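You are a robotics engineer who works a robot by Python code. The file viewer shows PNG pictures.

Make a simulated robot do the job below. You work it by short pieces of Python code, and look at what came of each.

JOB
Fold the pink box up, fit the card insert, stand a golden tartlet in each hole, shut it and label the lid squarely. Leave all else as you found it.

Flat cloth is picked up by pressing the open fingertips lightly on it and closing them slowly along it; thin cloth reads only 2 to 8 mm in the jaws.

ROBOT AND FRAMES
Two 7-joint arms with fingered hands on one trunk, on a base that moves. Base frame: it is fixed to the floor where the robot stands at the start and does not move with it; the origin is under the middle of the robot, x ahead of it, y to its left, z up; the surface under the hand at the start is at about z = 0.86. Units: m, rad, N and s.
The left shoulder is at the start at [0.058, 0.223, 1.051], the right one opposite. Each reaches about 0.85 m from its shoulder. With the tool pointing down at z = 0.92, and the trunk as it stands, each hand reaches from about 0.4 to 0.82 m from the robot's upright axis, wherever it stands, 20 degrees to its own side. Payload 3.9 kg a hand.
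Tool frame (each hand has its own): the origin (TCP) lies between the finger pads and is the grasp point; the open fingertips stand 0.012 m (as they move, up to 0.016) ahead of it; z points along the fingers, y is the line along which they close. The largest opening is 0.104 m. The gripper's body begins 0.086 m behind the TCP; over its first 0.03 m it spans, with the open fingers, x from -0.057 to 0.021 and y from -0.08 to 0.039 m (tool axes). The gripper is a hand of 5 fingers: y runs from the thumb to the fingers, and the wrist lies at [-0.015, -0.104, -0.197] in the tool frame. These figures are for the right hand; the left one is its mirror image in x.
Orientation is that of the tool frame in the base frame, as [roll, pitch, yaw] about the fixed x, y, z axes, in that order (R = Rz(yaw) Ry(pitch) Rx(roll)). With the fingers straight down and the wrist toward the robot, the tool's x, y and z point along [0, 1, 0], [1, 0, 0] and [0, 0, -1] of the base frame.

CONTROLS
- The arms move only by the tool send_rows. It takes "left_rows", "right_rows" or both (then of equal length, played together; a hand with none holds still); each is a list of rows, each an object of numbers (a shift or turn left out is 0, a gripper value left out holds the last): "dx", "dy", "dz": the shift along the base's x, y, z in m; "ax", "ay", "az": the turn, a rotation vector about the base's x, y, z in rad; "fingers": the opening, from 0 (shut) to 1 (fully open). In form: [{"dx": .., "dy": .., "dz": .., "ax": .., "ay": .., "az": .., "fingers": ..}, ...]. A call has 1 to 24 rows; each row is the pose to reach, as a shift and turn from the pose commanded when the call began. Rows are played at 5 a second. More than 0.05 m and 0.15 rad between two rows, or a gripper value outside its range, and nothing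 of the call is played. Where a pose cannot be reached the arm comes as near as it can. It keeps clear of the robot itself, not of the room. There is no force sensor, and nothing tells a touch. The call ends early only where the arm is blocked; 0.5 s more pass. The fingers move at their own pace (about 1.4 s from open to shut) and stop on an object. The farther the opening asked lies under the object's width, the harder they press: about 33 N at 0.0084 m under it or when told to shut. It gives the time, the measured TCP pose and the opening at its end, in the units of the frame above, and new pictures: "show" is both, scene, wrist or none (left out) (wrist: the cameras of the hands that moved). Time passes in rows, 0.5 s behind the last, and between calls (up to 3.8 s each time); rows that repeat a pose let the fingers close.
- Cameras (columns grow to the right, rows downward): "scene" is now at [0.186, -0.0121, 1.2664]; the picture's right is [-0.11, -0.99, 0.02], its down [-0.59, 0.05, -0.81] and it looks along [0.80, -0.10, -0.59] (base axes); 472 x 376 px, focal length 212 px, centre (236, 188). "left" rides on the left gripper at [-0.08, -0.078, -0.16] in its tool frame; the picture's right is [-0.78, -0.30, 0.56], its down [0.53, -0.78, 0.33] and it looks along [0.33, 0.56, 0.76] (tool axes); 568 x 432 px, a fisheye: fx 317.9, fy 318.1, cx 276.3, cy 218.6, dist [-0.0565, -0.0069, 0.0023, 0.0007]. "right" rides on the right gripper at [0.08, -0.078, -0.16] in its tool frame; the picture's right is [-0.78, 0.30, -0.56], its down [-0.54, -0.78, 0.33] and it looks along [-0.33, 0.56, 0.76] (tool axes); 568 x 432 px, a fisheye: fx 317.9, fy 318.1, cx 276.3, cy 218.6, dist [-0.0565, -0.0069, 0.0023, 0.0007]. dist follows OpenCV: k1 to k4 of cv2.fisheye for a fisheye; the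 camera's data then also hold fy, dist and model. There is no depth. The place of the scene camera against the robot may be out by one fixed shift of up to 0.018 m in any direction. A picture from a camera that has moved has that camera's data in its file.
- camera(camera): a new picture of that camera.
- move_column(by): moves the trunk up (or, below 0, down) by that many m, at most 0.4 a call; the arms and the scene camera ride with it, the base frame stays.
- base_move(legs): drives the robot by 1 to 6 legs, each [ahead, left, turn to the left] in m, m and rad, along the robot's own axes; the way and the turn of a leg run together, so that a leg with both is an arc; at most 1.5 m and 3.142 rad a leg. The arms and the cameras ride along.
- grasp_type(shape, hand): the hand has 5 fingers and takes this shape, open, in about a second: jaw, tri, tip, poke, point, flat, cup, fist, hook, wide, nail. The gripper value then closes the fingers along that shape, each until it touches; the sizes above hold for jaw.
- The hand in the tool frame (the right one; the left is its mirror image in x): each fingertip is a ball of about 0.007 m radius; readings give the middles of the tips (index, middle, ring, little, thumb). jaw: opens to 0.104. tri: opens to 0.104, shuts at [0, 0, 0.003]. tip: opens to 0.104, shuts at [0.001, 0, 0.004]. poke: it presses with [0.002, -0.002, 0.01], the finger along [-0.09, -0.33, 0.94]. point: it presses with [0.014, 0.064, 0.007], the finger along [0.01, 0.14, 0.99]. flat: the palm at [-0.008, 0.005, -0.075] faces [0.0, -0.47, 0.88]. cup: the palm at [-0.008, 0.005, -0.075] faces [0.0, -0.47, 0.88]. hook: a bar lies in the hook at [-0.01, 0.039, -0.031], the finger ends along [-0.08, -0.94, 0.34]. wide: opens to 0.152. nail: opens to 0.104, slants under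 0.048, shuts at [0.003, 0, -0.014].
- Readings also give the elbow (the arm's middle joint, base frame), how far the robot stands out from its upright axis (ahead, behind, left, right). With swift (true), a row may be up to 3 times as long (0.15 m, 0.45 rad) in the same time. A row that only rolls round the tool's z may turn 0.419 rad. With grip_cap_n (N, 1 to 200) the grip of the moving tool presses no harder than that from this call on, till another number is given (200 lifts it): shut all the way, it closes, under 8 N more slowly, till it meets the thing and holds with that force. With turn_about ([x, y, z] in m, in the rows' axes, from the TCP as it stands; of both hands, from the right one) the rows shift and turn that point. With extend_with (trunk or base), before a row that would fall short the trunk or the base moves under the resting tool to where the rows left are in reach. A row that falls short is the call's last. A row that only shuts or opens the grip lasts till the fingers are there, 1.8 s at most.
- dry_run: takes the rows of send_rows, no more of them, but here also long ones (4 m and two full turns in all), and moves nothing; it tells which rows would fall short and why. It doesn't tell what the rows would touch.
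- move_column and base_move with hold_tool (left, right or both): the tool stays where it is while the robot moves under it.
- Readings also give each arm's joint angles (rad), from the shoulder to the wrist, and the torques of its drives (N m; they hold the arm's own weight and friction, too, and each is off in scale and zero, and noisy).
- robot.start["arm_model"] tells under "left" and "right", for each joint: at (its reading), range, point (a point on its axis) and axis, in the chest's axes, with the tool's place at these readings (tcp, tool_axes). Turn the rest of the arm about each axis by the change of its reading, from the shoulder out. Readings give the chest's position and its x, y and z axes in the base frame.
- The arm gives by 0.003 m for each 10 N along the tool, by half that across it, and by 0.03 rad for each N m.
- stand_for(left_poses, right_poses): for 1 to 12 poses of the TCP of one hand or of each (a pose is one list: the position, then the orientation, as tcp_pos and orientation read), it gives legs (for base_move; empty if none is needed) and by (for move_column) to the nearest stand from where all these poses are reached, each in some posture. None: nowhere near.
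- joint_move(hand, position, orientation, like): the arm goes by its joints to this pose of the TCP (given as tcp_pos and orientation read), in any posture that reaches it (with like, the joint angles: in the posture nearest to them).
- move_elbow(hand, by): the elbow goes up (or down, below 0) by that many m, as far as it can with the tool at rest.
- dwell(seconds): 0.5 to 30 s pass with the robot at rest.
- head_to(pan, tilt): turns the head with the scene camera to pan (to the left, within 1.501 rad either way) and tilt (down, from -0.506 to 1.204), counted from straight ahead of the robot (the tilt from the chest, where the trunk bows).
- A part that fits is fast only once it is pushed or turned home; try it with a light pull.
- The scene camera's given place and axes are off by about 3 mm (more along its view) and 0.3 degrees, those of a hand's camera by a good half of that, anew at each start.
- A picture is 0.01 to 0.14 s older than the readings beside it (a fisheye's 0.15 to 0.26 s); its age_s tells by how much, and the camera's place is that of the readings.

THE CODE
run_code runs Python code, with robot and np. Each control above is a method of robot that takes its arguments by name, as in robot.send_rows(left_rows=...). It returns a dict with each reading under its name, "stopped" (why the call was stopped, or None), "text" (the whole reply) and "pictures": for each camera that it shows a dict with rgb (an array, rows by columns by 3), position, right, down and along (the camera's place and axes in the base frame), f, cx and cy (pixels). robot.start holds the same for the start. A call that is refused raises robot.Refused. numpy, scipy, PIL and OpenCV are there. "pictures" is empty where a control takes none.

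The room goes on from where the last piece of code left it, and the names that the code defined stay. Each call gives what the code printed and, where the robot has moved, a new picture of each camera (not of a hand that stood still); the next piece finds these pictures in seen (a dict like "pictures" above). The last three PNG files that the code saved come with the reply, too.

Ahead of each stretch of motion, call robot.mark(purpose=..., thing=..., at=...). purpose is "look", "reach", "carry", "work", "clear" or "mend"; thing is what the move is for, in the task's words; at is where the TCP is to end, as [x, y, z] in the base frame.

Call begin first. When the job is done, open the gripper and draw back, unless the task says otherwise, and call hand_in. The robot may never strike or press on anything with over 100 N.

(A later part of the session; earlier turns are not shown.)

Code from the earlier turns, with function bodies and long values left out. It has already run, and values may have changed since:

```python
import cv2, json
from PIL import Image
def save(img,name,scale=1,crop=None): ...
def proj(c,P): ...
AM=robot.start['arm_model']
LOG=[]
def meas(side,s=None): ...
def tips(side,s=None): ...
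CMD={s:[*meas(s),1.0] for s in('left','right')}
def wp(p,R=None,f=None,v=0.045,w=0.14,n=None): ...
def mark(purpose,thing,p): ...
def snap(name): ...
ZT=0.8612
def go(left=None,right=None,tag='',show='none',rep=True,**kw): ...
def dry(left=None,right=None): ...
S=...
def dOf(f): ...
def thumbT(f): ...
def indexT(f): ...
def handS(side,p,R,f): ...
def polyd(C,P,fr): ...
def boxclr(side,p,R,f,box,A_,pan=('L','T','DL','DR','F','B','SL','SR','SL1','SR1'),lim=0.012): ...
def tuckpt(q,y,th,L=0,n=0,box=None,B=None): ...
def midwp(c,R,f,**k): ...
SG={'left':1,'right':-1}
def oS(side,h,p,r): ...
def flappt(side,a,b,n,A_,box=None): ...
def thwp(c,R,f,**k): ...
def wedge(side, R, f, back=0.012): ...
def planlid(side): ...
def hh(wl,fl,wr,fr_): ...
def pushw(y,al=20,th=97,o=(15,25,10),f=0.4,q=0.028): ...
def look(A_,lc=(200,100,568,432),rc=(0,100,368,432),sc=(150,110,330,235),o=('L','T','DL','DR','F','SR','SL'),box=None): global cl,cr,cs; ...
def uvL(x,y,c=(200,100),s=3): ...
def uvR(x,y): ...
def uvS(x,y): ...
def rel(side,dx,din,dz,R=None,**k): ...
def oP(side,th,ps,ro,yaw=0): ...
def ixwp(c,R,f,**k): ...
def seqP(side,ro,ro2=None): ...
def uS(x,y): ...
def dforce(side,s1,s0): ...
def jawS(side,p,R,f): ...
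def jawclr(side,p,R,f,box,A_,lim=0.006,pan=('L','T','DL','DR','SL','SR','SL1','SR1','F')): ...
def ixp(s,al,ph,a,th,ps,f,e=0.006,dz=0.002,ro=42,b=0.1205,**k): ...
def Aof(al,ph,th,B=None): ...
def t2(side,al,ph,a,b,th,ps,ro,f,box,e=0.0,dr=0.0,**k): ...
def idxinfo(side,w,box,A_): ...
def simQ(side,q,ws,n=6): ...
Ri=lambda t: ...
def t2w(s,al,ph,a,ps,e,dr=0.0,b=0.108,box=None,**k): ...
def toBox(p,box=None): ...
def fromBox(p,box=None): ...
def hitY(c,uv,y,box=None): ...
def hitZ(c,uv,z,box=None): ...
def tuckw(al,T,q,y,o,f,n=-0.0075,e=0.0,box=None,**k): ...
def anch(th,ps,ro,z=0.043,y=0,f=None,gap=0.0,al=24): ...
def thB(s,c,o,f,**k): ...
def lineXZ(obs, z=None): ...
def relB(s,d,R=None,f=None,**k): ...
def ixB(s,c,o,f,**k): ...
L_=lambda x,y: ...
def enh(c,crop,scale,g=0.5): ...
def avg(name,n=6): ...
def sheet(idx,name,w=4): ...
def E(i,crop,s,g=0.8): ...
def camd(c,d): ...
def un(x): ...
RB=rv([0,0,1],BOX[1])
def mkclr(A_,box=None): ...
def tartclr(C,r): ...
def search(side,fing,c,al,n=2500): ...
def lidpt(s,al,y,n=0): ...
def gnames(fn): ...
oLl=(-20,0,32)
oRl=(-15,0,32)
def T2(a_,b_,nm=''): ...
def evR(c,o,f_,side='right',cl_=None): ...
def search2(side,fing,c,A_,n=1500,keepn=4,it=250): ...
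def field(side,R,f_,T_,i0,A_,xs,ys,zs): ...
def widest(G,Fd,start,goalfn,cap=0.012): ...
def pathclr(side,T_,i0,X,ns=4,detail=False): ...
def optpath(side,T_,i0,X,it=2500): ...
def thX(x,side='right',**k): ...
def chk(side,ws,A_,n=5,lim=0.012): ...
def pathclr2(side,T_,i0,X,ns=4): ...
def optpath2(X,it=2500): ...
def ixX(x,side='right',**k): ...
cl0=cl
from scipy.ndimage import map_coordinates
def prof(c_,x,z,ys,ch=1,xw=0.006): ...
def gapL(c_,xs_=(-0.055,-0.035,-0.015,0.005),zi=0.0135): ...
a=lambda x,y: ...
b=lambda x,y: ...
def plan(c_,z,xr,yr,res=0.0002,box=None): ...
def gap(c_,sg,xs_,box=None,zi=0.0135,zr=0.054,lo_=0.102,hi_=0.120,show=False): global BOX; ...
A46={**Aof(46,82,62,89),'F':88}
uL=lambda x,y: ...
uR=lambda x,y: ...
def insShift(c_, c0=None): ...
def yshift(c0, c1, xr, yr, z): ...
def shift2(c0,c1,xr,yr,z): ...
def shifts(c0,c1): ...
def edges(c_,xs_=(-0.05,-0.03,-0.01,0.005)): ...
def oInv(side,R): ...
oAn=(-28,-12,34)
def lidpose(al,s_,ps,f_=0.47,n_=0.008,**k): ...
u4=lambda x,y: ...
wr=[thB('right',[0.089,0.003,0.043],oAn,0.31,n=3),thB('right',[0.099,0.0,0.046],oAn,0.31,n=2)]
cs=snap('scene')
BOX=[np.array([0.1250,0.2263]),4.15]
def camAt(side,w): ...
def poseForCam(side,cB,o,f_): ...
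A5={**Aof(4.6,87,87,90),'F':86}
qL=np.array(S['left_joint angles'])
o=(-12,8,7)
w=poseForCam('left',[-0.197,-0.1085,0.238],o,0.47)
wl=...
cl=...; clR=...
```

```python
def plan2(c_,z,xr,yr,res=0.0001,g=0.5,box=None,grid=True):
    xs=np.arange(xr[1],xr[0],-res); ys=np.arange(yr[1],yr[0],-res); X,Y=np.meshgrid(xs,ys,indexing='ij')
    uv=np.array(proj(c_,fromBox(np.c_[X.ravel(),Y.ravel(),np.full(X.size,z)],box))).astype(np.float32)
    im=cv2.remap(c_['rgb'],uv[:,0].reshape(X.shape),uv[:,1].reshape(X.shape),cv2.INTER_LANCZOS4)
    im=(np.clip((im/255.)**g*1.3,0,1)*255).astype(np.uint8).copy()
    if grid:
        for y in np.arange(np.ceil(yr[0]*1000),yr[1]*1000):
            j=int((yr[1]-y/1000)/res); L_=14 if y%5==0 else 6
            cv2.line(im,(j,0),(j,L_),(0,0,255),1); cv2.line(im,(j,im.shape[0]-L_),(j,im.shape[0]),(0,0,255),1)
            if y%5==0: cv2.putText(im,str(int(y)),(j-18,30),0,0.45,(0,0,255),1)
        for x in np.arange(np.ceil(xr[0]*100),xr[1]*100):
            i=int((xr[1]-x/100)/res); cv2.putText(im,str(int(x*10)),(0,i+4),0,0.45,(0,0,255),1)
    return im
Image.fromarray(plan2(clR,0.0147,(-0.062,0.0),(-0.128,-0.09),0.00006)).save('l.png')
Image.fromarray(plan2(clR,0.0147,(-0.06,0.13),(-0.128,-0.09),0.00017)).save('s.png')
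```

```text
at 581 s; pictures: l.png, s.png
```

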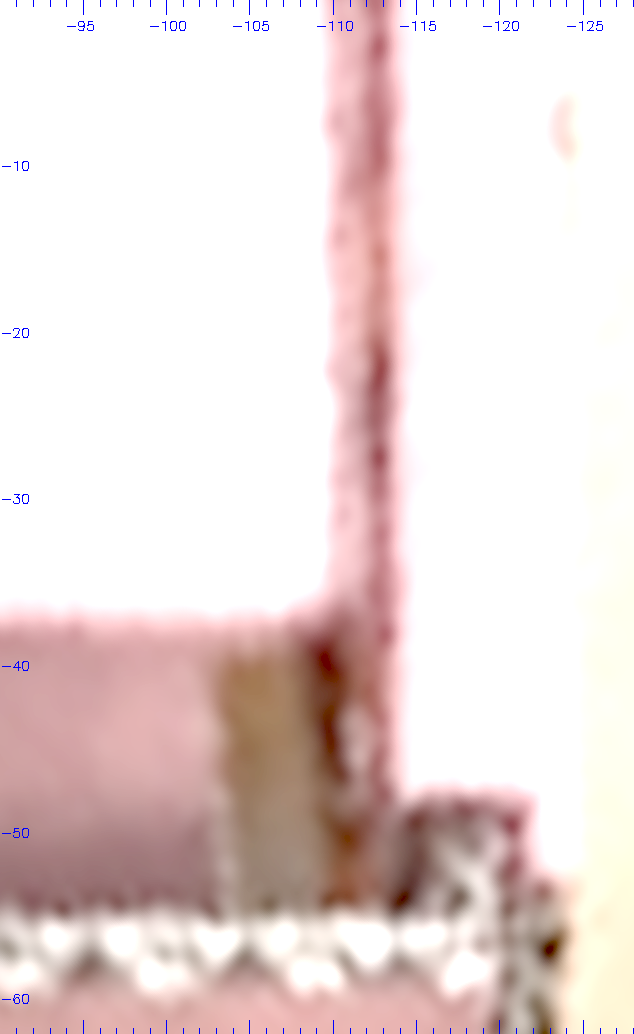

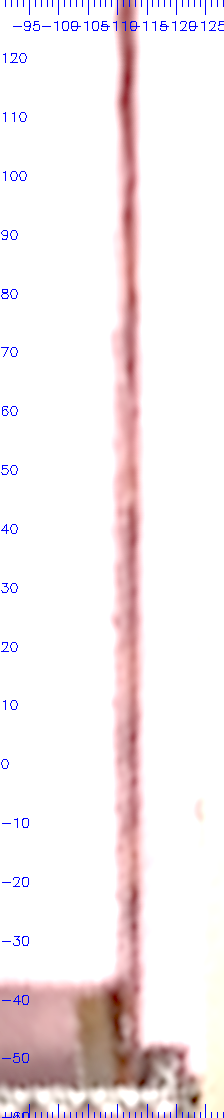

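```python
c_=cl0; o_=toBox(c_['position'])
Image.fromarray(enh(cl0,(262,130,312,200),14,0.8)).save('l.png')
Bo=[np.array([0.1262,0.2267]),4.15]
for uv in [(287,186),(275,150)]:
    P0=hitY(c_,uv,0.1105,Bo); print(P0.round(4), np.linalg.norm(P0-toBox(c_['position'],Bo)).round(4))
print(np.linalg.norm(np.array([-0.0456,0.1114,0.1195])-toBox(c_['position'],Bo)))
```

```text
[-0.0206  0.1105  0.0893] 0.1626
[-0.0444  0.1105  0.1395] 0.1093
0.12331649977747844
at 581 s; pictures: l.png
```

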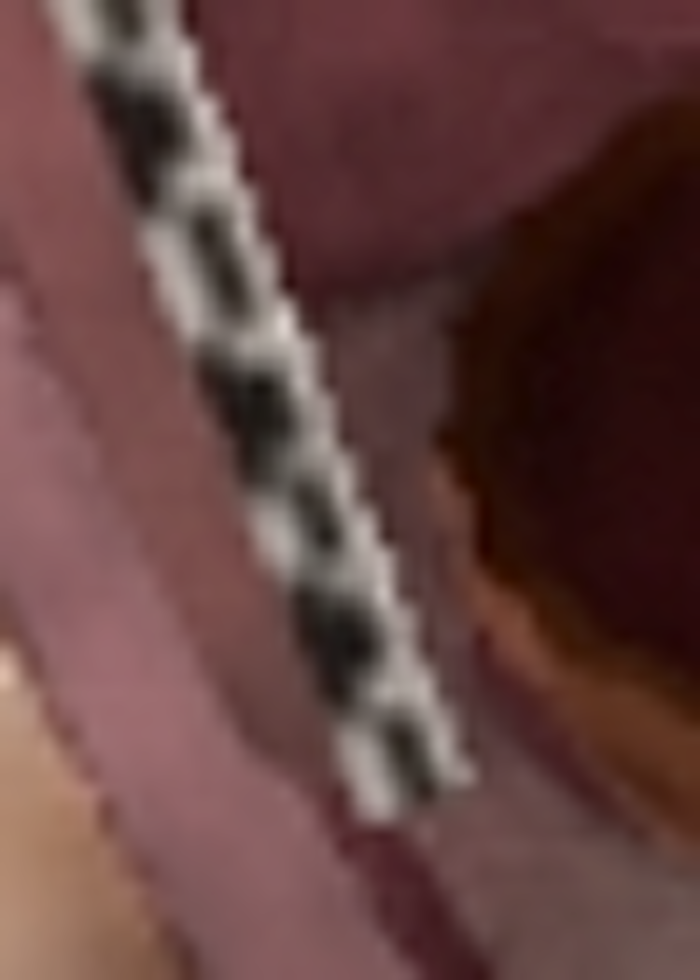

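```python
oPr=(-15,0,12)
wl=[ixB('left',[-0.098,-0.065,0.082],(-13,5,9),0.47,n=2),ixB('left',[-0.060,-0.02,0.084],oPr,0.47,n=2),ixB('left',[-0.058,-0.015,0.072],oPr,0.47,n=2),ixB('left',[-0.058,-0.015,0.055],oPr,0.47,n=5)]
print(chk('left',wl[:2],A5),simQ('left',np.array(S['left_joint angles']),wl),hh(wl[-1],0.47,dict(p=CMD['right'][0],R=CMD['right'][1]),0.31))
if dry(left=wl):
    mark('work','pink box lid',wl[-1]['p'])
    go(left=wl,tag='firm1')
    print((toBox(tips('left'))[[0,4]]*1000).round(1),dforce('left',LOG[-1][1],LOG[-2][1]))
    cs=snap('scene');cl=snap('left')
    save(cs,'s.png',6,(150,110,330,235)); save(cl,'l.png',2)
```

```text
{'idx-L': (6.7, 0, 0.2), 'idx-T': (6.5, 0, 0.2), 'idx-F': (6.8, 0, 0.2)} (array([ 0.7089,  0.2992, -1.1291,  1.86  ,  0.3288, -1.3605,  1.1008]), {'m': 0.4, 'q6': 1.36, 'card': 0.208, 'dq': 0.03, 'sw': [-46, -42, -42, -42]}) 0.079
left every row is in reach
firm1 rows 11 t 583.2
left tcp [0.0395 0.2116 0.9367] meas-cmd mm [ 1.5 -2.1 16.6] rot deg [-0.7 -2.2 -0.1] w 0.048 q [0.721, 0.293, -1.127, 1.89, 0.305, -1.375, 1.11] elbow [-0.16  0.56  1.04]
   tips [[0.0682, 0.2048, 0.935], [0.0375, 0.2313, 0.9814], [0.0373, 0.2486, 0.986], [0.0391, 0.2608, 0.9888], [0.0081, 0.2167, 0.9327]]
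[[ -58.2  -17.3   73.8]
 [-117.3   -1.1   71.5]] [  1.7  -2.4 -28.8]
at 583 s; pictures: scene, left, s.png, l.png
```

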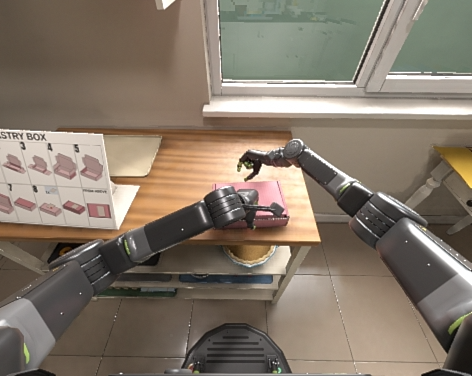

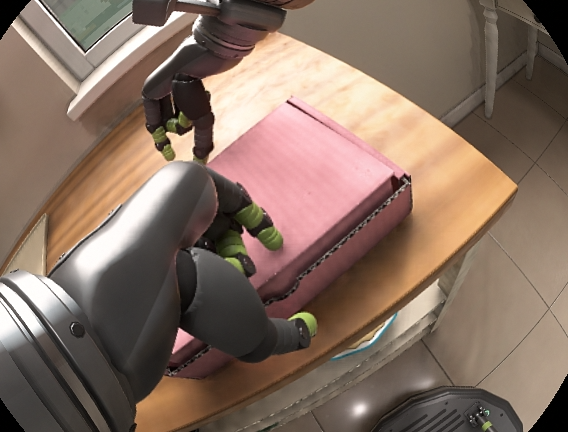

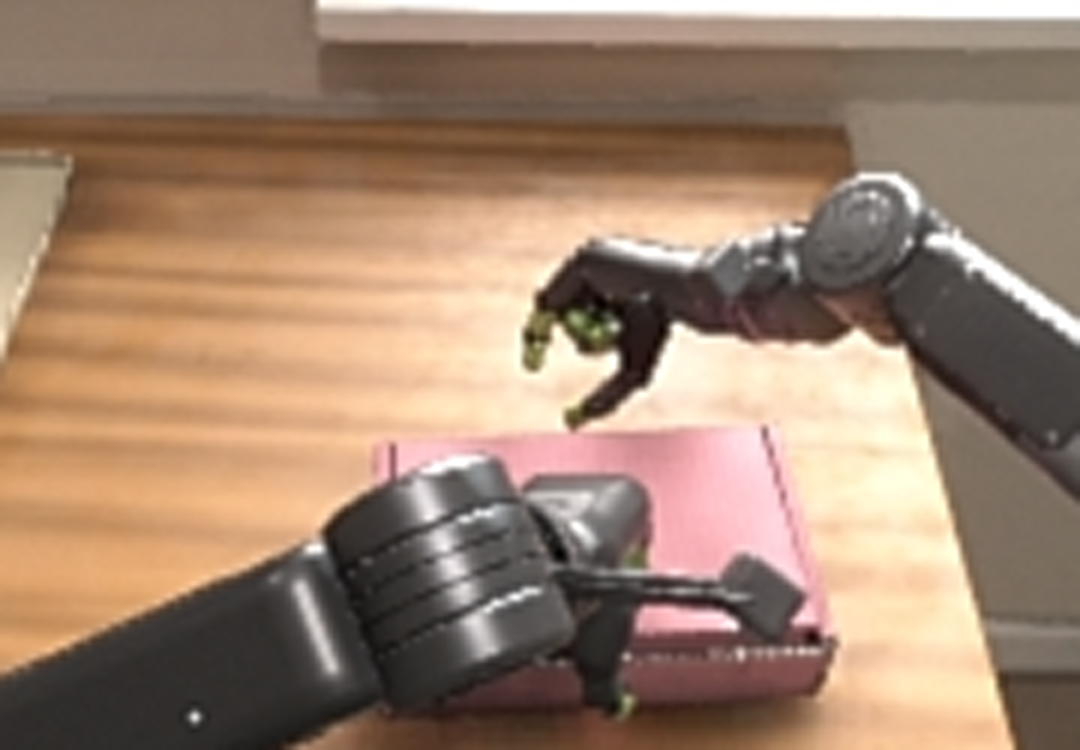

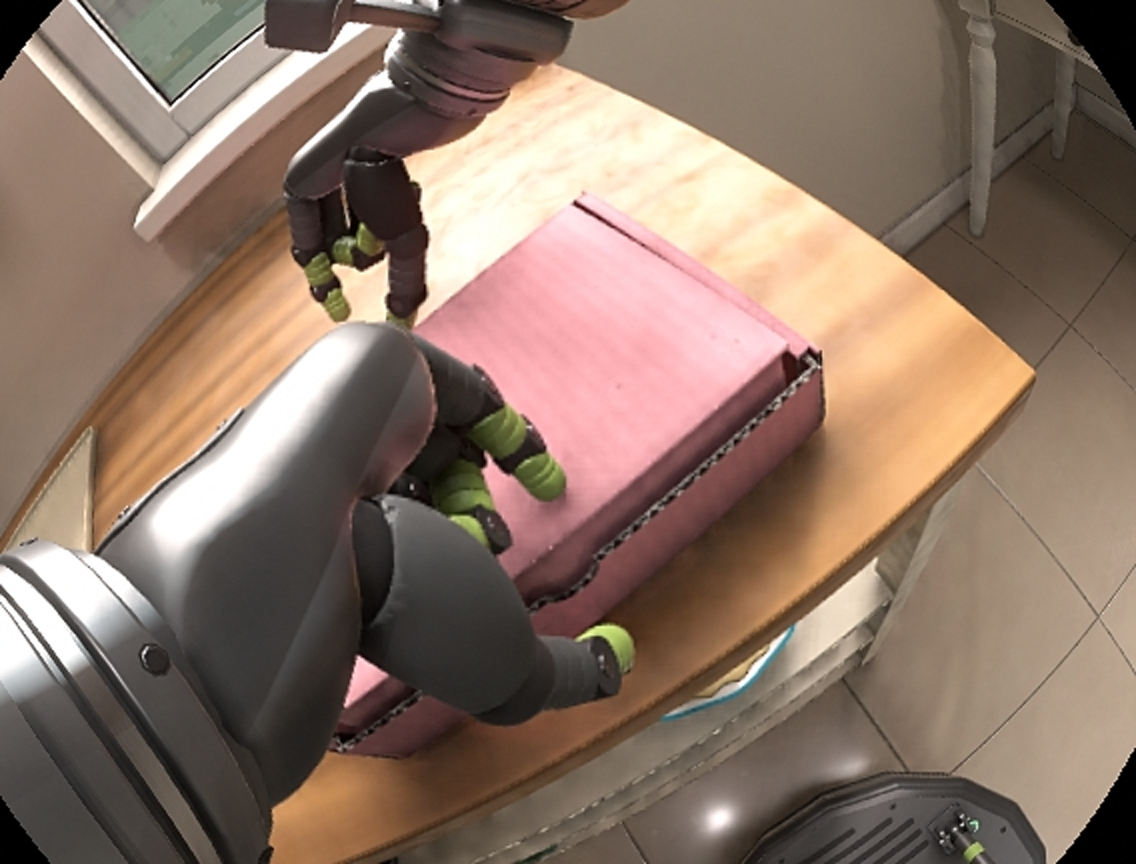

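```python
qL=np.array(S['left_joint angles']); qR=np.array(S['right_joint angles'])
print(np.round(AM['left']['range'],2))
def inview(side,w,P):
    sx=-1 if side=='left' else 1; c=w['p']+w['R']@np.array([0.0778*sx,-0.0815,-0.1584]); d=w['R'].T@(fromBox(P)-c)
    rt=np.array([-0.78,0.30*sx,-0.56*sx]); dn=np.array([-0.54*sx,-0.78,0.33]); al=np.array([-0.33*sx,0.56,0.76])
    v=np.array([d@rt,d@dn,d@al]); th=np.arctan2(np.hypot(v[0],v[1]),v[2]); r_=th*(1-0.0565*th*th)*318
    return (np.array([276,218])+r_*v[:2]/np.hypot(v[0],v[1])).round(0), round(float(np.linalg.norm(d)),3)
for side,q0,yc in (('left',qL,0.1095),('right',qR,-0.112)):
  for o in [(0,28,0),(0,22,5),(10,25,5),(-10,25,5),(0,18,10),(-15,15,10)]:
    # lowest camera on the 57 deg line with the fingers 12 mm over the counter
    for zc in np.arange(0.11,0.22,0.005):
        w=poseForCam(side,[-0.052-(zc-0.02)/np.tan(np.radians(58)),yc,zc],o,0.47); Cc,rr=handS(side,w['p'],w['R'],0.47)
        if (Cc[:,2]-rr).min()-ZT>0.008: break
    mid=ixB(side,[0.0,SG[side]*0.17,0.10],(-12,5,20),0.47)
    print(side,o,round(zc,3),(toBox(w['p']+w['R']@indexT(0.47))*1000).round(0),boxclr(side,w['p'],w['R'],0.47,BOX,A5),inview(side,w,[-0.052,yc,0.02]),simQ(side,q0,[mid,w]))
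```

```text
[[-1.15  2.97]
 [-0.4   2.57]
 [-2.57  2.57]
 [ 0.03  2.51]
 [-2.86  2.86]
 [-2.01  2.01]
 [-3.    3.  ]]
left (0, 28, 0) 0.215 [-151.  187.   19.] {} (array([283.,  51.]), 0.23) (array([ 0.6891,  0.6914, -1.0615,  2.0671,  0.7961, -1.6924,  1.177 ]), {'m': 0.31, 'q6': 1.14, 'card': 0.15, 'dq': 0.12, 'sw': [-28, -28]})
left (0, 22, 5) 0.215 [-133.  173.   17.] {'table': 10.1} (array([291.,  85.]), 0.23) (array([ 0.6324,  0.6931, -1.0316,  2.0819,  0.6891, -1.5885,  1.2061]), {'m': 0.42, 'q6': 1.14, 'card': 0.15, 'dq': 0.12, 'sw': [-28, -30]})
left (10, 25, 5) 0.21 [-152.  191.   15.] {'table': 8.5} (array([322.,  50.]), 0.224) (array([ 0.6589,  0.6993, -1.08  ,  2.1123,  0.7013, -1.708 ,  1.398 ]), {'m': 0.3, 'q6': 1.14, 'card': 0.15, 'dq': 0.12, 'sw': [-28, -28]})
left (-10, 25, 5) 0.215 [-135.  152.   11.] {'table': 4.2} (array([243., 100.]), 0.23) (array([ 0.6527,  0.6852, -1.0356,  2.0145,  0.8094, -1.4867,  1.0314]), {'m': 0.5, 'q6': 1.14, 'card': 0.15, 'dq': 0.12, 'sw': [-28, -29]})
left (0, 18, 10) 0.215 [-121.  158.   15.] {'table': 8.8} (array([288., 113.]), 0.23) (array([ 0.5819,  0.6905, -1.0055,  2.0849,  0.6174, -1.489 ,  1.2342]), {'m': 0.43, 'q6': 1.14, 'card': 0.15, 'dq': 0.12, 'sw': [-28, -31]})
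left (-15, 15, 10) 0.215 [-102.  127.   16.] {'idx-L': 11.8, 'idx-F': 0.4, 'idx-SL': -3.1, 'idx-SL1': 0.7, 'table': 9.6} (array([247., 162.]), 0.23) (array([ 0.6165,  0.6775, -1.0121,  1.9943,  0.7131, -1.3011,  0.9586]), {'m': 0.52, 'q6': 1.14, 'card': 0.15, 'dq': 0.12, 'sw': [-28, -30]})
right (0, 28, 0) 0.215 [-151. -190.   19.] {} (array([269.,  51.]), 0.23) (array([ 1.0526,  1.0279, -1.4644,  2.0083,  1.0531, -1.2912,  0.9777]), {'m': 0.5, 'q6': 0.69, 'card': 0.457, 'dq': 0.26, 'sw': [-5, -1]})
right (0, 22, 5) 0.215 [-133. -175.   17.] {'table': 10.1} (array([261.,  85.]), 0.23) (array([ 1.0014,  1.0421, -1.4372,  2.0204,  0.9714, -1.1675,  1.0426]), {'m': 0.49, 'q6': 0.69, 'card': 0.457, 'dq': 0.26, 'sw': [-5, -1]})
right (10, 25, 5) 0.21 [-152. -194.   15.] {'table': 8.5} (array([230.,  50.]), 0.224) (array([ 1.0047,  1.0496, -1.4506,  2.0608,  0.9427, -1.294 ,  1.2225]), {'m': 0.45, 'q6': 0.69, 'card': 0.457, 'dq': 0.26, 'sw': [-5, -1]})
right (-10, 25, 5) 0.215 [-135. -155.   11.] {'table': 4.2} (array([309., 100.]), 0.23) (array([ 1.0118,  1.0086, -1.4416,  1.9461,  1.1202, -1.1061,  0.8149]), {'m': 0.57, 'q6': 0.69, 'card': 0.457, 'dq': 0.26, 'sw': [-5, -1]})
right (0, 18, 10) 0.215 [-121. -160.   15.] {'table': 8.8} (array([264., 113.]), 0.23) (array([ 0.9531,  1.0481, -1.4121,  2.0212,  0.9181, -1.0592,  1.0954]), {'m': 0.49, 'q6': 0.69, 'card': 0.457, 'dq': 0.26, 'sw': [-5, -2]})
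right (-15, 15, 10) 0.215 [-102. -130.   16.] {'idx-F': 2.9, 'idx-SR': -0.9, 'idx-SR1': 2.2, 'table': 9.6} (array([305., 162.]), 0.23) (array([ 0.9646,  1.0003, -1.4069,  1.9225,  1.0612, -0.9159,  0.7589]), {'m': 0.59, 'q6': 0.69, 'card': 0.457, 'dq': 0.26, 'sw': [-5, -2]})
at 583 s; pictures: none, as the robot has not moved
```

```python
for side,q0,yc in (('left',qL,0.1095),('right',qR,-0.112)):
  for o in [(0,-30,0),(0,-22,0),(0,-22,8),(10,-25,5),(-10,-25,0),(15,-20,10),(20,-25,0)]:
    for zc in np.arange(0.11,0.22,0.005):
        w=poseForCam(side,[-0.052-(zc-0.02)/np.tan(np.radians(58)),yc,zc],o,0.2); Cc,rr=handS(side,w['p'],w['R'],0.2)
        if (Cc[:,2]-rr).min()-ZT>0.008: break
    mid=ixB(side,[0.0,SG[side]*0.17,0.10],(-12,-5,20),0.47)
    print(side,o,round(zc,3),(toBox(w['p']+w['R']@indexT(0.2))*1000).round(0),boxclr(side,w['p'],w['R'],0.2,BOX,A5),inview(side,w,[-0.052,yc,0.02]),simQ(side,q0,[mid,w]))
```

```text
left (0, -30, 0) 0.13 [ 46. 187.  38.] {} (array([460., 319.]), 0.13) (array([ 0.4208,  0.5483, -0.9209,  1.7829, -0.4039, -1.0168,  1.2551]), {'m': 0.52, 'q6': 0.98, 'card': 0.156, 'dq': 0.19, 'sw': [-25, -39]})
left (0, -22, 0) 0.145 [ 22. 187.  31.] {'table': 10.1} (array([440., 280.]), 0.147) (array([ 0.4704,  0.5918, -0.9695,  1.8539, -0.2107, -1.132 ,  1.2019]), {'m': 0.52, 'q6': 0.98, 'card': 0.156, 'dq': 0.16, 'sw': [-25, -36]})
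left (0, -22, 8) 0.155 [ 19. 164.  33.] {'table': 11.5} (array([402., 303.]), 0.159) (array([ 0.4247,  0.5811, -0.9141,  1.8562, -0.1734, -1.0088,  1.223 ]), {'m': 0.52, 'q6': 0.98, 'card': 0.156, 'dq': 0.15, 'sw': [-25, -38]})
left (10, -25, 5) 0.15 [ 16. 189.  33.] {'table': 10.9} (array([430., 307.]), 0.153) (array([ 0.3678,  0.5567, -0.8969,  1.8736, -0.3462, -1.1299,  1.3818]), {'m': 0.52, 'q6': 0.98, 'card': 0.156, 'dq': 0.19, 'sw': [-25, -41]})
left (-10, -25, 0) 0.135 [ 45. 169.  34.] {'table': 11.8} (array([442., 299.]), 0.136) (array([ 0.5099,  0.5789, -0.9776,  1.7777, -0.1936, -0.9705,  1.0633]), {'m': 0.52, 'q6': 0.97, 'card': 0.156, 'dq': 0.15, 'sw': [-25, -35]})
left (15, -20, 10) 0.165 [ -6. 182.  30.] {'table': 10.6} (array([404., 292.]), 0.171) (array([ 0.3387,  0.561 , -0.8821,  1.9337, -0.2763, -1.1832,  1.4505]), {'m': 0.51, 'q6': 0.98, 'card': 0.156, 'dq': 0.18, 'sw': [-25, -42]})
left (20, -25, 0) 0.15 [ -5. 216.  31.] {'table': 8.7} (array([460., 290.]), 0.153) (array([ 0.3551,  0.5492, -0.9278,  1.916 , -0.4078, -1.3521,  1.4942]), {'m': 0.49, 'q6': 0.98, 'card': 0.156, 'dq': 0.21, 'sw': [-25, -42]})
right (0, -30, 0) 0.13 [  46. -190.   38.] {} (array([ 92., 319.]), 0.13) (array([ 0.5114,  0.8008, -0.9822,  1.723 , -0.2607, -0.7184,  1.3338]), {'m': 0.69, 'q6': 0.6, 'card': 0.458, 'dq': 0.29, 'sw': [-4, -20]})
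right (0, -22, 0) 0.145 [  22. -190.   31.] {'table': 10.1} (array([112., 280.]), 0.147) (array([ 0.6127,  0.8706, -1.1027,  1.795 , -0.0392, -0.8103,  1.272 ]), {'m': 0.67, 'q6': 0.6, 'card': 0.458, 'dq': 0.29, 'sw': [-4, -14]})
right (0, -22, 8) 0.155 [  19. -166.   33.] {'table': 11.5} (array([150., 303.]), 0.159) (array([ 0.5621,  0.8644, -1.0394,  1.7913,  0.0166, -0.6893,  1.2755]), {'m': 0.68, 'q6': 0.6, 'card': 0.458, 'dq': 0.29, 'sw': [-4, -16]})
right (10, -25, 5) 0.15 [  16. -191.   33.] {'table': 10.9} (array([122., 307.]), 0.153) (array([ 0.4939,  0.8542, -1.0034,  1.822 , -0.1733, -0.8289,  1.4883]), {'m': 0.65, 'q6': 0.6, 'card': 0.458, 'dq': 0.29, 'sw': [-4, -18]})
right (-10, -25, 0) 0.135 [  45. -172.   34.] {'table': 11.8} (array([110., 299.]), 0.136) (array([ 0.6278,  0.8268, -1.0825,  1.7107, -0.0241, -0.655 ,  1.0933]), {'m': 0.71, 'q6': 0.6, 'card': 0.458, 'dq': 0.29, 'sw': [-4, -16]})
right (15, -20, 10) 0.165 [  -6. -184.   30.] {'table': 10.6} (array([148., 292.]), 0.171) (array([ 0.4915,  0.8902, -1.0202,  1.8871, -0.0806, -0.8727,  1.5679]), {'m': 0.61, 'q6': 0.6, 'card': 0.458, 'dq': 0.29, 'sw': [-4, -16]})
right (20, -25, 0) 0.15 [  -5. -219.   31.] {'table': 8.7} (array([ 92., 290.]), 0.153) (array([ 0.4983,  0.8725, -1.0537,  1.8838, -0.2147, -1.0593,  1.63  ]), {'m': 0.59, 'q6': 0.6, 'card': 0.458, 'dq': 0.31, 'sw': [-4, -16]})
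at 583 s; pictures: none, as the robot has not moved
```

```python
oV=(-5,-27,0)
def vpose(side,yc,zc,f_): return poseForCam(side,[-0.052-(zc-0.02)/np.tan(np.radians(56.5)),yc,zc],oV,f_)
wL=vpose('left',0.1095,0.143,0.3); wR=vpose('right',-0.110,0.143,0.3)
wl=[ixB('left',[-0.058,-0.015,0.090],oPr,0.47,n=3),ixB('left',[-0.02,0.165,0.095],(-8,-12,6),0.35,n=5),dict(wL,n=3)]
wr=[thB('right',[0.108,-0.08,0.075],oAn,0.31,n=3),ixB('right',[0.085,-0.185,0.085],(-12,-20,12),0.3,n=5),dict(wR,n=3)]
qL=np.array(S['left_joint angles']); qR=np.array(S['right_joint angles'])
print(chk('left',wl,A5),chk('right',wr,A5)); print(simQ('left',qL,wl),simQ('right',qR,wr))
for s,w in(('left',wL),('right',wR)): print(boxclr(s,w['p'],w['R'],0.3,BOX,A5),inview(s,w,[-0.052,SG[s]*0.109,0.02]))
if dry(left=wl,right=wr):
    mark('look','pink box flaps',wL['p'])
    go(left=wl,right=wr,tag='lookBoth')
    cl=avg('left',10); cr=avg('right',12); cLv,cRv=cl,cr; print(toBox(cl['position']).round(4),toBox(cr['position']).round(4))
    Image.fromarray(np.hstack([plan2(cl,0.0147,(-0.065,-0.01),(0.092,0.128),0.00006),plan2(cr,0.0147,(-0.065,-0.01),(-0.128,-0.092),0.00006)])).save('s.png')
```

```text
{'idx-L': (-5.0, 0, 0.2), 'idx-T': (10.0, 0, 0.4)} {'th-L': (6.5, 0, 0.2), 'th-B': (6.5, 0, 0.2), 'th-SR': (8.4, 1, 0.4), 'th-SR1': (9.6, 1, 0.4)}
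(array([ 0.5383,  0.6278, -1.0615,  1.846 , -0.2702, -1.0632,  1.2413]), {'m': 0.41, 'q6': 1.06, 'card': 0.181, 'dq': 0.09, 'sw': [-42, -28, -31]}) (array([ 0.439 ,  0.7842, -0.8477,  1.7855, -0.0786, -0.7164,  1.0384]), {'m': 0.62, 'q6': 0.45, 'card': 0.447, 'dq': 0.26, 'sw': [-30, -11, -25]})
{} (array([447., 299.]), 0.148)
{} (array([104., 298.]), 0.148)
left every row is in reach
right every row is in reach
lookBoth rows 11 t 586.5
left tcp [0.1283 0.4068 0.9027] meas-cmd mm [-0.5 -0.2 -0.3] rot deg [ 0.1 -0.3  0.2] w 0.0302 q [0.529, 0.635, -1.061, 1.862, -0.286, -1.07, 1.25] elbow [-0.23  0.66  1.04]
   tips [[0.1502, 0.4073, 0.9094], [0.103, 0.4141, 0.9421], [0.0967, 0.4302, 0.9494], [0.0917, 0.4403, 0.9552], [0.1082, 0.4065, 0.8899]]
right tcp [0.1541 0.0469 0.9028] meas-cmd mm [-0.8 -0.7 -0.2] rot deg [ 0.1 -0.  -0. ] w 0.0326 q [0.391, 0.771, -0.787, 1.805, -0.07, -0.716, 0.991] elbow [-0.26 -0.18  1.05]
   tips [[0.176, 0.05, 0.9097], [0.1294, 0.0357, 0.9434], [0.127, 0.0193, 0.9493], [0.1247, 0.0083, 0.9549], [0.1355, 0.043, 0.8895]]
[-0.1315  0.1087  0.1439] [-0.1351 -0.1114  0.142 ]
at 587 s; pictures: scene, right, left, s.png
```

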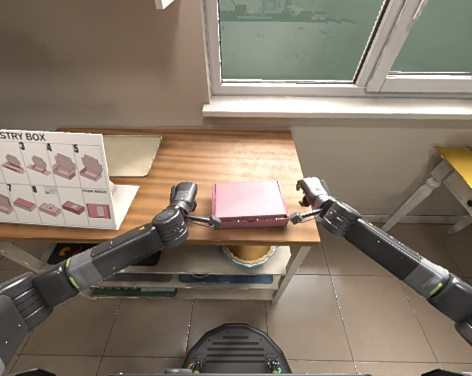

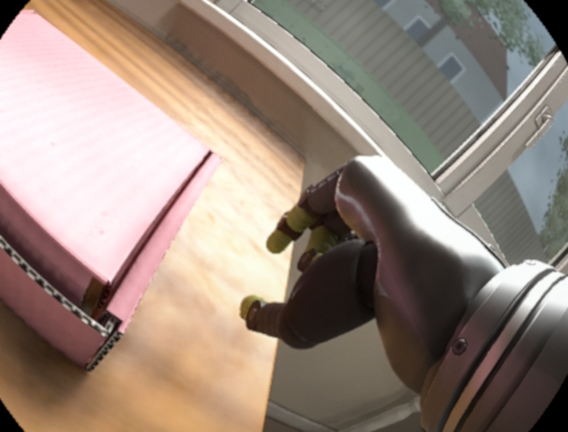

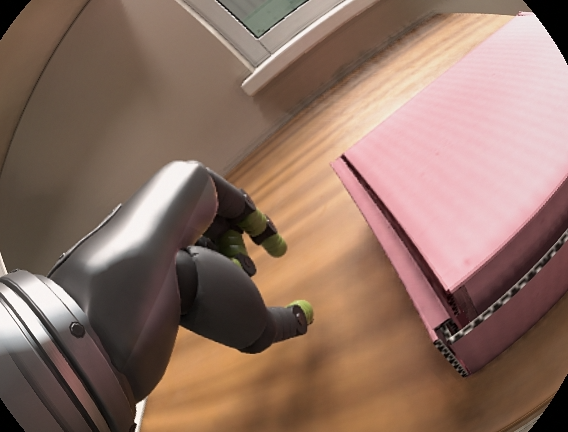

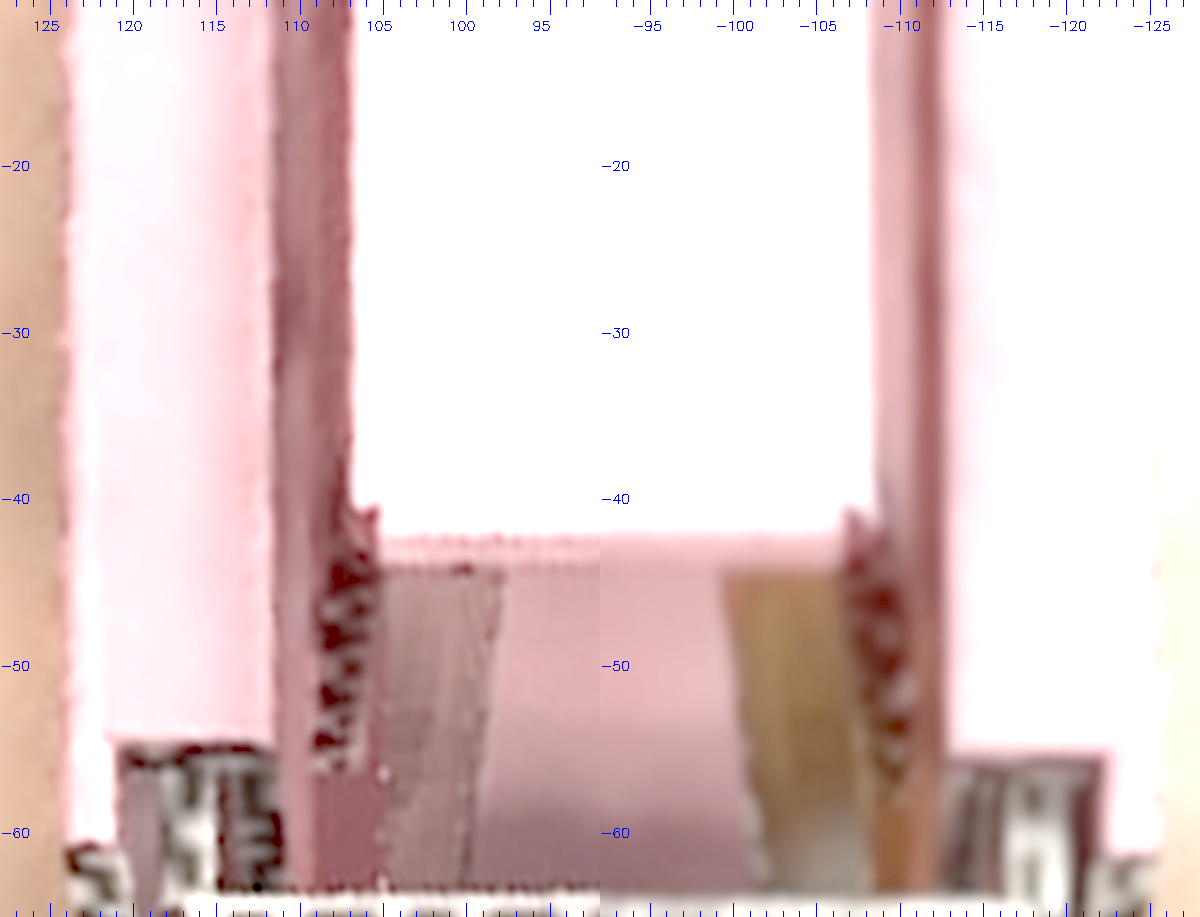

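```python
Image.fromarray(np.hstack([plan2(cLv,0.0147,(-0.065,-0.04),(0.098,0.116),0.00003,g=0.6),plan2(cRv,0.0147,(-0.065,-0.04),(-0.118,-0.100),0.00003,g=0.6)])).save('s.png')
def rowprof(c_,xr,yr,z=0.0147):
    xs=np.arange(xr[0],xr[1],0.0002); ys=np.arange(yr[0],yr[1],0.00025); X,Y=np.meshgrid(xs,ys,indexing='ij')
    uv=np.array(proj(c_,fromBox(np.c_[X.ravel(),Y.ravel(),np.full(X.size,z)])))
    v=np.array([map_coordinates(c_['rgb'][...,k].astype(float),[uv[:,1],uv[:,0]],order=3).reshape(X.shape).mean(0) for k in range(3)])
    return ys,v
for nm,c_,yr in(('L',cLv,(0.103,0.1125)),('R',cRv,(-0.1135,-0.105))):
    for xr in((-0.0625,-0.059),(-0.056,-0.052)):
        ys,v=rowprof(c_,xr,yr); print(nm,xr); print(' '.join('%.2f:%d/%d/%d'%(y*1000,*v[:,i]) for i,y in enumerate(ys)))
```

```text
L (-0.0625, -0.059)
103.00:62/38/37 103.25:62/38/38 103.50:63/39/38 103.75:64/40/39 104.00:64/40/39 104.25:63/38/38 104.50:60/35/36 104.75:58/32/32 105.00:58/30/31 105.25:57/27/29 105.50:54/23/25 105.75:54/22/24 106.00:55/22/25 106.25:56/23/25 106.50:55/22/25 106.75:55/22/25 107.00:55/22/25 107.25:55/22/25 107.50:54/22/25 107.75:55/22/25 108.00:55/23/26 108.25:56/23/26 108.50:55/22/24 108.75:56/21/23 109.00:61/25/27 109.25:72/34/36 109.50:84/43/45 109.75:90/48/50 110.00:92/50/52 110.25:90/51/53 110.50:83/48/50 110.75:65/37/38 111.00:40/18/19 111.25:20/5/5 111.50:14/4/3 111.75:16/8/7 112.00:18/11/10 112.25:20/13/12 112.50:22/15/14
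L (-0.056, -0.052)
103.00:55/32/31 103.25:55/32/32 103.50:55/32/32 103.75:56/32/32 104.00:56/32/32 104.25:57/32/32 104.50:58/33/33 104.75:60/32/33 105.00:60/30/32 105.25:57/26/28 105.50:56/24/26 105.75:59/27/28 106.00:66/35/36 106.25:73/44/44 106.50:72/45/45 106.75:64/39/40 107.00:54/31/31 107.25:42/21/20 107.50:35/15/15 107.75:37/18/18 108.00:39/20/20 108.25:40/20/20 108.50:45/23/24 108.75:51/25/26 109.00:59/30/32 109.25:73/40/42 109.50:84/48/50 109.75:87/50/53 110.00:88/50/53 110.25:89/50/53 110.50:88/50/53 110.75:85/48/51 111.00:80/43/46 111.25:77/41/44 111.50:84/48/51 111.75:99/62/65 112.00:112/75/78 112.25:117/80/83 112.50:115/78/81
R (-0.0625, -0.059)
-113.50:28/17/15 -113.25:32/20/18 -113.00:37/23/21 -112.75:42/26/23 -112.50:48/28/24 -112.25:54/30/24 -112.00:59/32/24 -111.75:64/34/24 -111.50:67/34/24 -111.25:68/34/23 -111.00:66/32/21 -110.75:63/29/18 -110.50:58/26/15 -110.25:55/24/12 -110.00:52/22/11 -109.75:51/22/10 -109.50:51/22/10 -109.25:50/21/10 -109.00:50/22/10 -108.75:50/24/13 -108.50:52/28/17 -108.25:54/32/22 -108.00:57/37/28 -107.75:57/41/32 -107.50:57/43/35 -107.25:56/44/36 -107.00:56/44/37 -106.75:55/44/36 -106.50:55/44/36 -106.25:55/43/35 -106.00:54/42/34 -105.75:54/42/33 -105.50:54/41/33 -105.25:54/41/32 -105.00:54/40/31
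R (-0.056, -0.052)
-113.50:152/108/112 -113.25:135/94/97 -113.00:113/74/76 -112.75:89/53/54 -112.50:69/36/34 -112.25:58/26/22 -112.00:53/23/17 -111.75:54/23/17 -111.50:54/24/18 -111.25:54/24/18 -111.00:52/24/18 -110.75:48/22/16 -110.50:44/20/15 -110.25:41/19/14 -110.00:39/18/13 -109.75:37/17/12 -109.50:35/17/11 -109.25:33/16/9 -109.00:32/14/8 -108.75:32/14/7 -108.50:33/15/8 -108.25:37/19/10 -108.00:42/23/14 -107.75:47/27/17 -107.50:49/30/19 -107.25:50/30/18 -107.00:47/27/15 -106.75:45/25/12 -106.50:44/24/11 -106.25:44/24/11 -106.00:44/25/11 -105.75:45/25/11 -105.50:45/25/11 -105.25:45/25/11 -105.00:46/25/11
at 587 s; pictures: s.png
```

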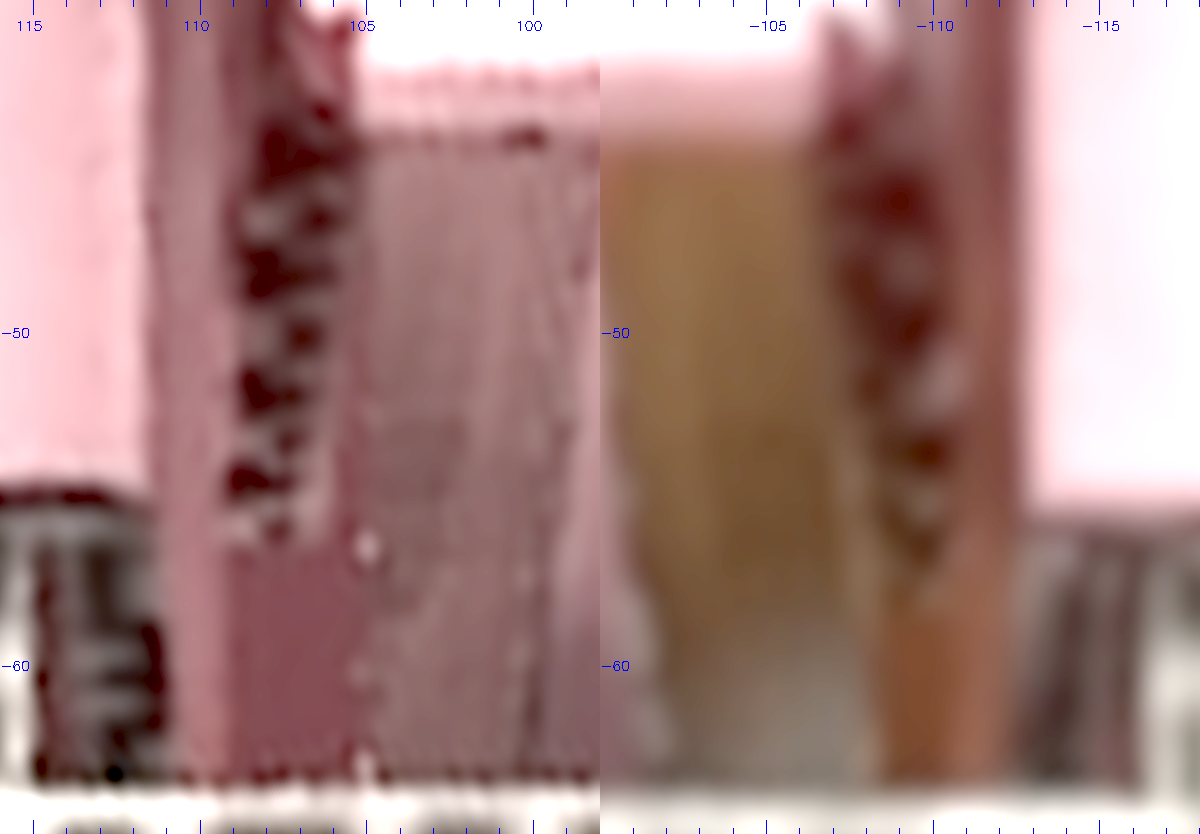

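```python
BOXv=[BOX[0].copy(),BOX[1]]
BOX=[BOX[0]+(RB@[-0.001,-0.001,0])[:2],4.15]
wl=[ixB('left',[-0.03,0.150,0.072],(-14,-10,22),0.4,n=4),ixB('left',[-0.056,0.124,0.0630],oLl,0.45,n=3),ixB('left',[-0.056,0.1110,0.0625],oLl,0.45,n=3)]
wr=[ixB('right',[-0.03,-0.150,0.072],(-12,-10,22),0.4,n=4),ixB('right',[-0.057,-0.124,0.0635],oRl,0.45,n=3),ixB('right',[-0.057,-0.1100,0.063],oRl,0.45,n=3)]
qL=np.array(S['left_joint angles']); qR=np.array(S['right_joint angles'])
print(chk('left',wl[:2],A5),chk('right',wr[:2],A5)); print(simQ('left',qL,wl),simQ('right',qR,wr))
if dry(left=wl,right=wr):
    mark('mend','pink box lid',wl[-1]['p'])
    go(left=wl,right=wr,tag='holdLid2')
    for s in('left','right'): print(s,(toBox(tips(s))[[0,4]]*1000).round(1))
    cl=snap('left'); cr=snap('right')
    Image.fromarray(np.hstack([enh(cl,(220,170,340,300),6,0.9),enh(cr,(210,170,330,300),6,0.9)])).save('s.png')
```

```text
{'idx-SL': (0.5, 1, 1.0), 'idx-SL1': (0.5, 1, 1.0), 'idx-L': (8.2, 1, 1.0), 'idx-DL': (7.9, 1, 1.0)} {'idx-SR': (1.0, 1, 1.0), 'idx-SR1': (1.0, 1, 1.0), 'idx-L': (8.1, 1, 1.0), 'idx-DR': (8.0, 1, 1.0)}
(array([ 0.7325,  0.8607, -1.1435,  1.9298,  0.935 , -0.6961,  0.8994]), {'m': 0.49, 'q6': 0.67, 'card': 0.174, 'dq': 0.14, 'sw': [-19, -14, -16]}) (array([ 0.7209,  1.0339, -1.0967,  1.8383,  1.3529, -0.6065,  0.4705]), {'m': 0.62, 'q6': 0.56, 'card': 0.529, 'dq': 0.19, 'sw': [-8, -6, -8]})
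left every row is in reach
right every row is in reach
holdLid2 rows 10 t 589.0
left tcp [0.031  0.3442 0.9275] meas-cmd mm [-1.   2.1  0.4] rot deg [ 0.6 -0.3  0.8] w 0.0444 q [0.714, 0.869, -1.126, 1.963, 0.888, -0.717, 0.939] elbow [-0.23  0.72  1.11]
   tips [[0.0576, 0.3361, 0.9248], [0.0347, 0.376, 0.9624], [0.0371, 0.3946, 0.9614], [0.0384, 0.4073, 0.962], [0.0006, 0.3514, 0.925]]
right tcp [0.0484 0.0941 0.9276] meas-cmd mm [ 0.7 -5.5  0. ] rot deg [-0.5 -0.4 -0.8] w 0.0447 q [0.714, 1.054, -1.091, 1.861, 1.323, -0.602, 0.501] elbow [-0.24 -0.24  1.15]
   tips [[0.075, 0.1037, 0.9247], [0.0537, 0.0617, 0.9637], [0.0574, 0.0447, 0.9612], [0.0603, 0.0325, 0.961], [0.0184, 0.0855, 0.9245]]
left [[ -58.3  115.3   63.6]
 [-114.   134.8   63.8]]
right [[ -57.7 -117.7   63.5]
 [-115.5 -131.7   63.3]]
at 589 s; pictures: scene, right, left, s.png
```

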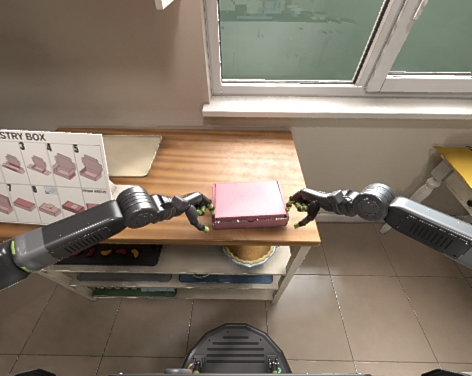

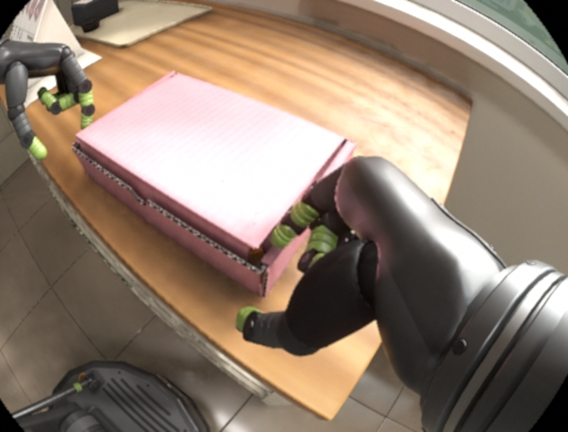

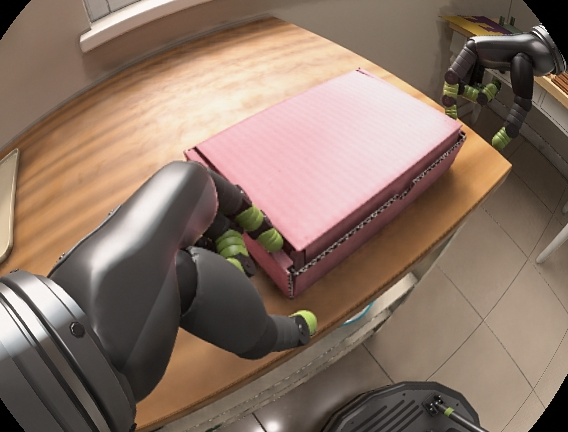

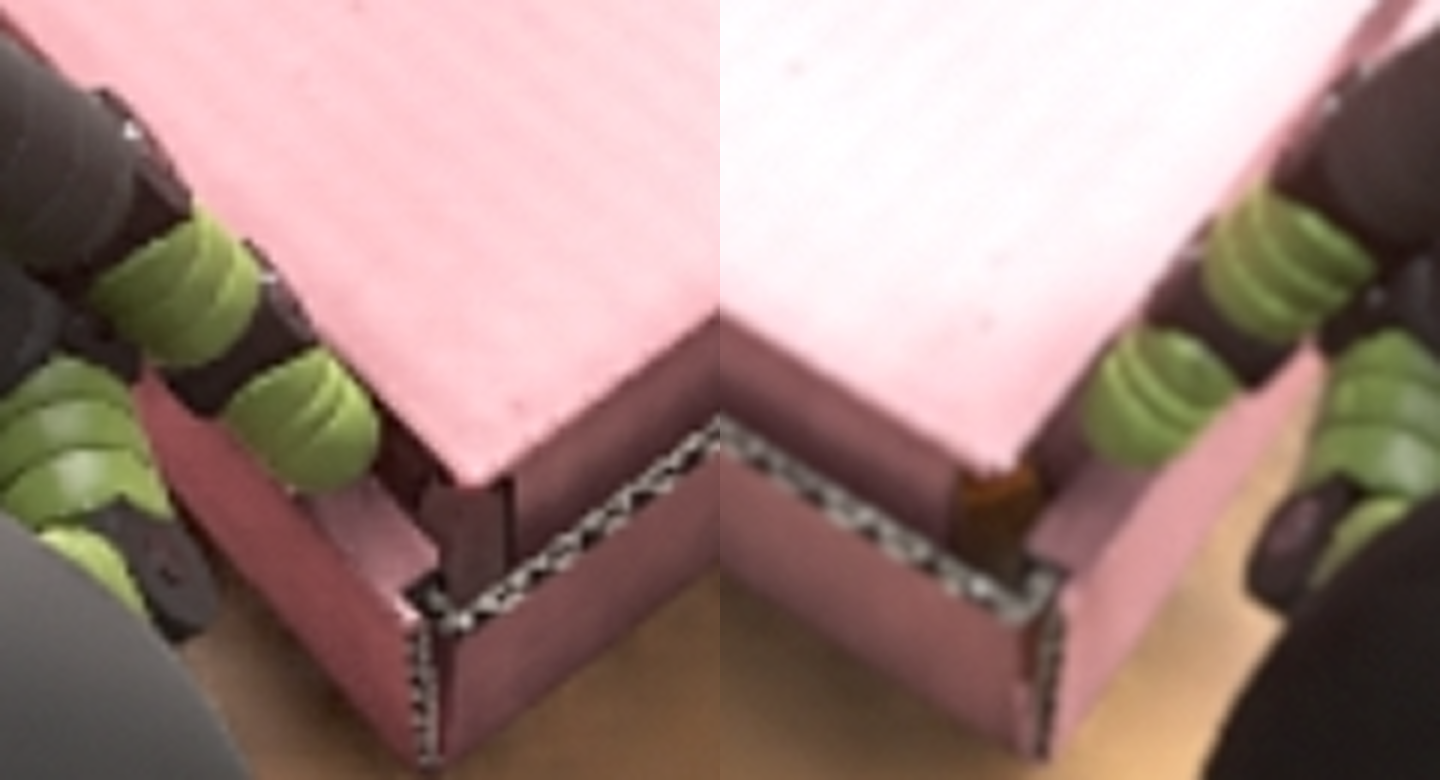

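```python
als=[9,16,23,30,36,41,43]
wl=[ixB('left',lidpt(0.1345,a_,0.1110,n=-0.001),oLl,0.45) for a_ in als]
wr=[ixB('right',lidpt(0.1355,a_,-0.1100,n=-0.001),oRl,0.45) for a_ in als]
up=RB@np.array([0.002,0,0.002])
wl+=[wp(wl[-1]['p']+up+RB@[0,0.003,0],wl[-1]['R'],0.45,n=2),wp(wl[-1]['p']+up+RB@[0,0.024,0],wl[-1]['R'],0.45,n=2)]
wr+=[wp(wr[-1]['p']+up+RB@[0,-0.003,0],wr[-1]['R'],0.45,n=2),wp(wr[-1]['p']+up+RB@[0,-0.024,0],wr[-1]['R'],0.45,n=2)]
wL=poseForCam('left',[-0.132,0.1085,0.144],oV,0.3); wR=poseForCam('right',[-0.132,-0.108,0.144],oV,0.3)
wl2=[ixB('left',[0.0,0.175,0.10],(-12,-12,16),0.35,n=3),dict(wL,n=3)]
wr2=[ixB('right',[0.0,-0.175,0.10],(-10,-12,16),0.35,n=3),dict(wR,n=3)]
old={s:list(CMD[s]) for s in CMD}
CMD['left']=[wl[-1]['p'],wl[-1]['R'],0.45]; CMD['right']=[wr[-1]['p'],wr[-1]['R'],0.45]
print(chk('left',wl2,A46,lim=0.03),chk('right',wr2,A46,lim=0.03))
CMD.update(old)
qL=np.array(S['left_joint angles']); qR=np.array(S['right_joint angles'])
print(simQ('left',qL,wl+wl2),simQ('right',qR,wr+wr2))
if dry(left=wl+wl2,right=wr+wr2):
    mark('mend','pink box lid',wl[6]['p'])
    go(left=wl+wl2,right=wr+wr2,tag='liftLid2')
    cl=avg('left',10); cr=avg('right',12); cLo,cRo=cl,cr; print(toBox(cl['position']).round(4),toBox(cr['position']).round(4))
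    Image.fromarray(np.hstack([plan2(cl,0.0147,(-0.07,0.05),(0.092,0.128),0.0001,g=0.7),plan2(cr,0.0147,(-0.07,0.05),(-0.128,-0.092),0.0001,g=0.7)])).save('s.png')
```

```text
{'idx-L': (28.4, 0, 0.2), 'idx-DL': (25.6, 0, 0.2), 'table': (20.6, 1, 1.0)} {'idx-L': (27.6, 0, 0.2), 'idx-DR': (24.8, 0, 0.2), 'table': (20.6, 1, 1.0)}
(array([ 0.5957,  0.6484, -1.135 ,  1.8486, -0.2604, -1.0811,  1.2979]), {'m': 0.49, 'q6': 0.72, 'card': 0.163, 'dq': 0.13, 'sw': [-16, -16, -17, -17, -18, -18, -18, -18, -16, -17, -27]}) (array([ 0.4743,  0.8006, -0.897 ,  1.7907, -0.0902, -0.727 ,  1.0833]), {'m': 0.63, 'q6': 0.61, 'card': 0.514, 'dq': 0.17, 'sw': [-8, -9, -10, -11, -12, -13, -13, -13, -12, -9, -23]})
left every row is in reach
right every row is in reach
liftLid2 rows 18 t 593.3
left tcp [0.127  0.4    0.9053] meas-cmd mm [-2.3 -5.   1.3] rot deg [ 0.1 -0.1  0.1] w 0.0332 q [0.604, 0.646, -1.152, 1.871, -0.265, -1.112, 1.304] elbow [-0.22  0.67  1.06]
   tips [[0.1495, 0.3991, 0.9128], [0.1019, 0.4073, 0.9448], [0.096, 0.4225, 0.953], [0.0918, 0.4345, 0.9589], [0.1074, 0.4006, 0.8921]]
right tcp [0.1542 0.0479 0.9039] meas-cmd mm [-1.1 -0.7 -0.1] rot deg [-0.  -0.1 -0. ] w 0.0275 q [0.468, 0.81, -0.895, 1.81, -0.096, -0.738, 1.091] elbow [-0.25 -0.19  1.07]
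   tips [[0.1752, 0.0523, 0.9104], [0.1295, 0.0368, 0.9445], [0.1271, 0.0204, 0.9504], [0.1248, 0.0083, 0.958], [0.135, 0.0448, 0.8904]]
[-0.132   0.102   0.1483] [-0.1316 -0.108   0.1444]
at 593 s; pictures: scene, right, left, s.png
```

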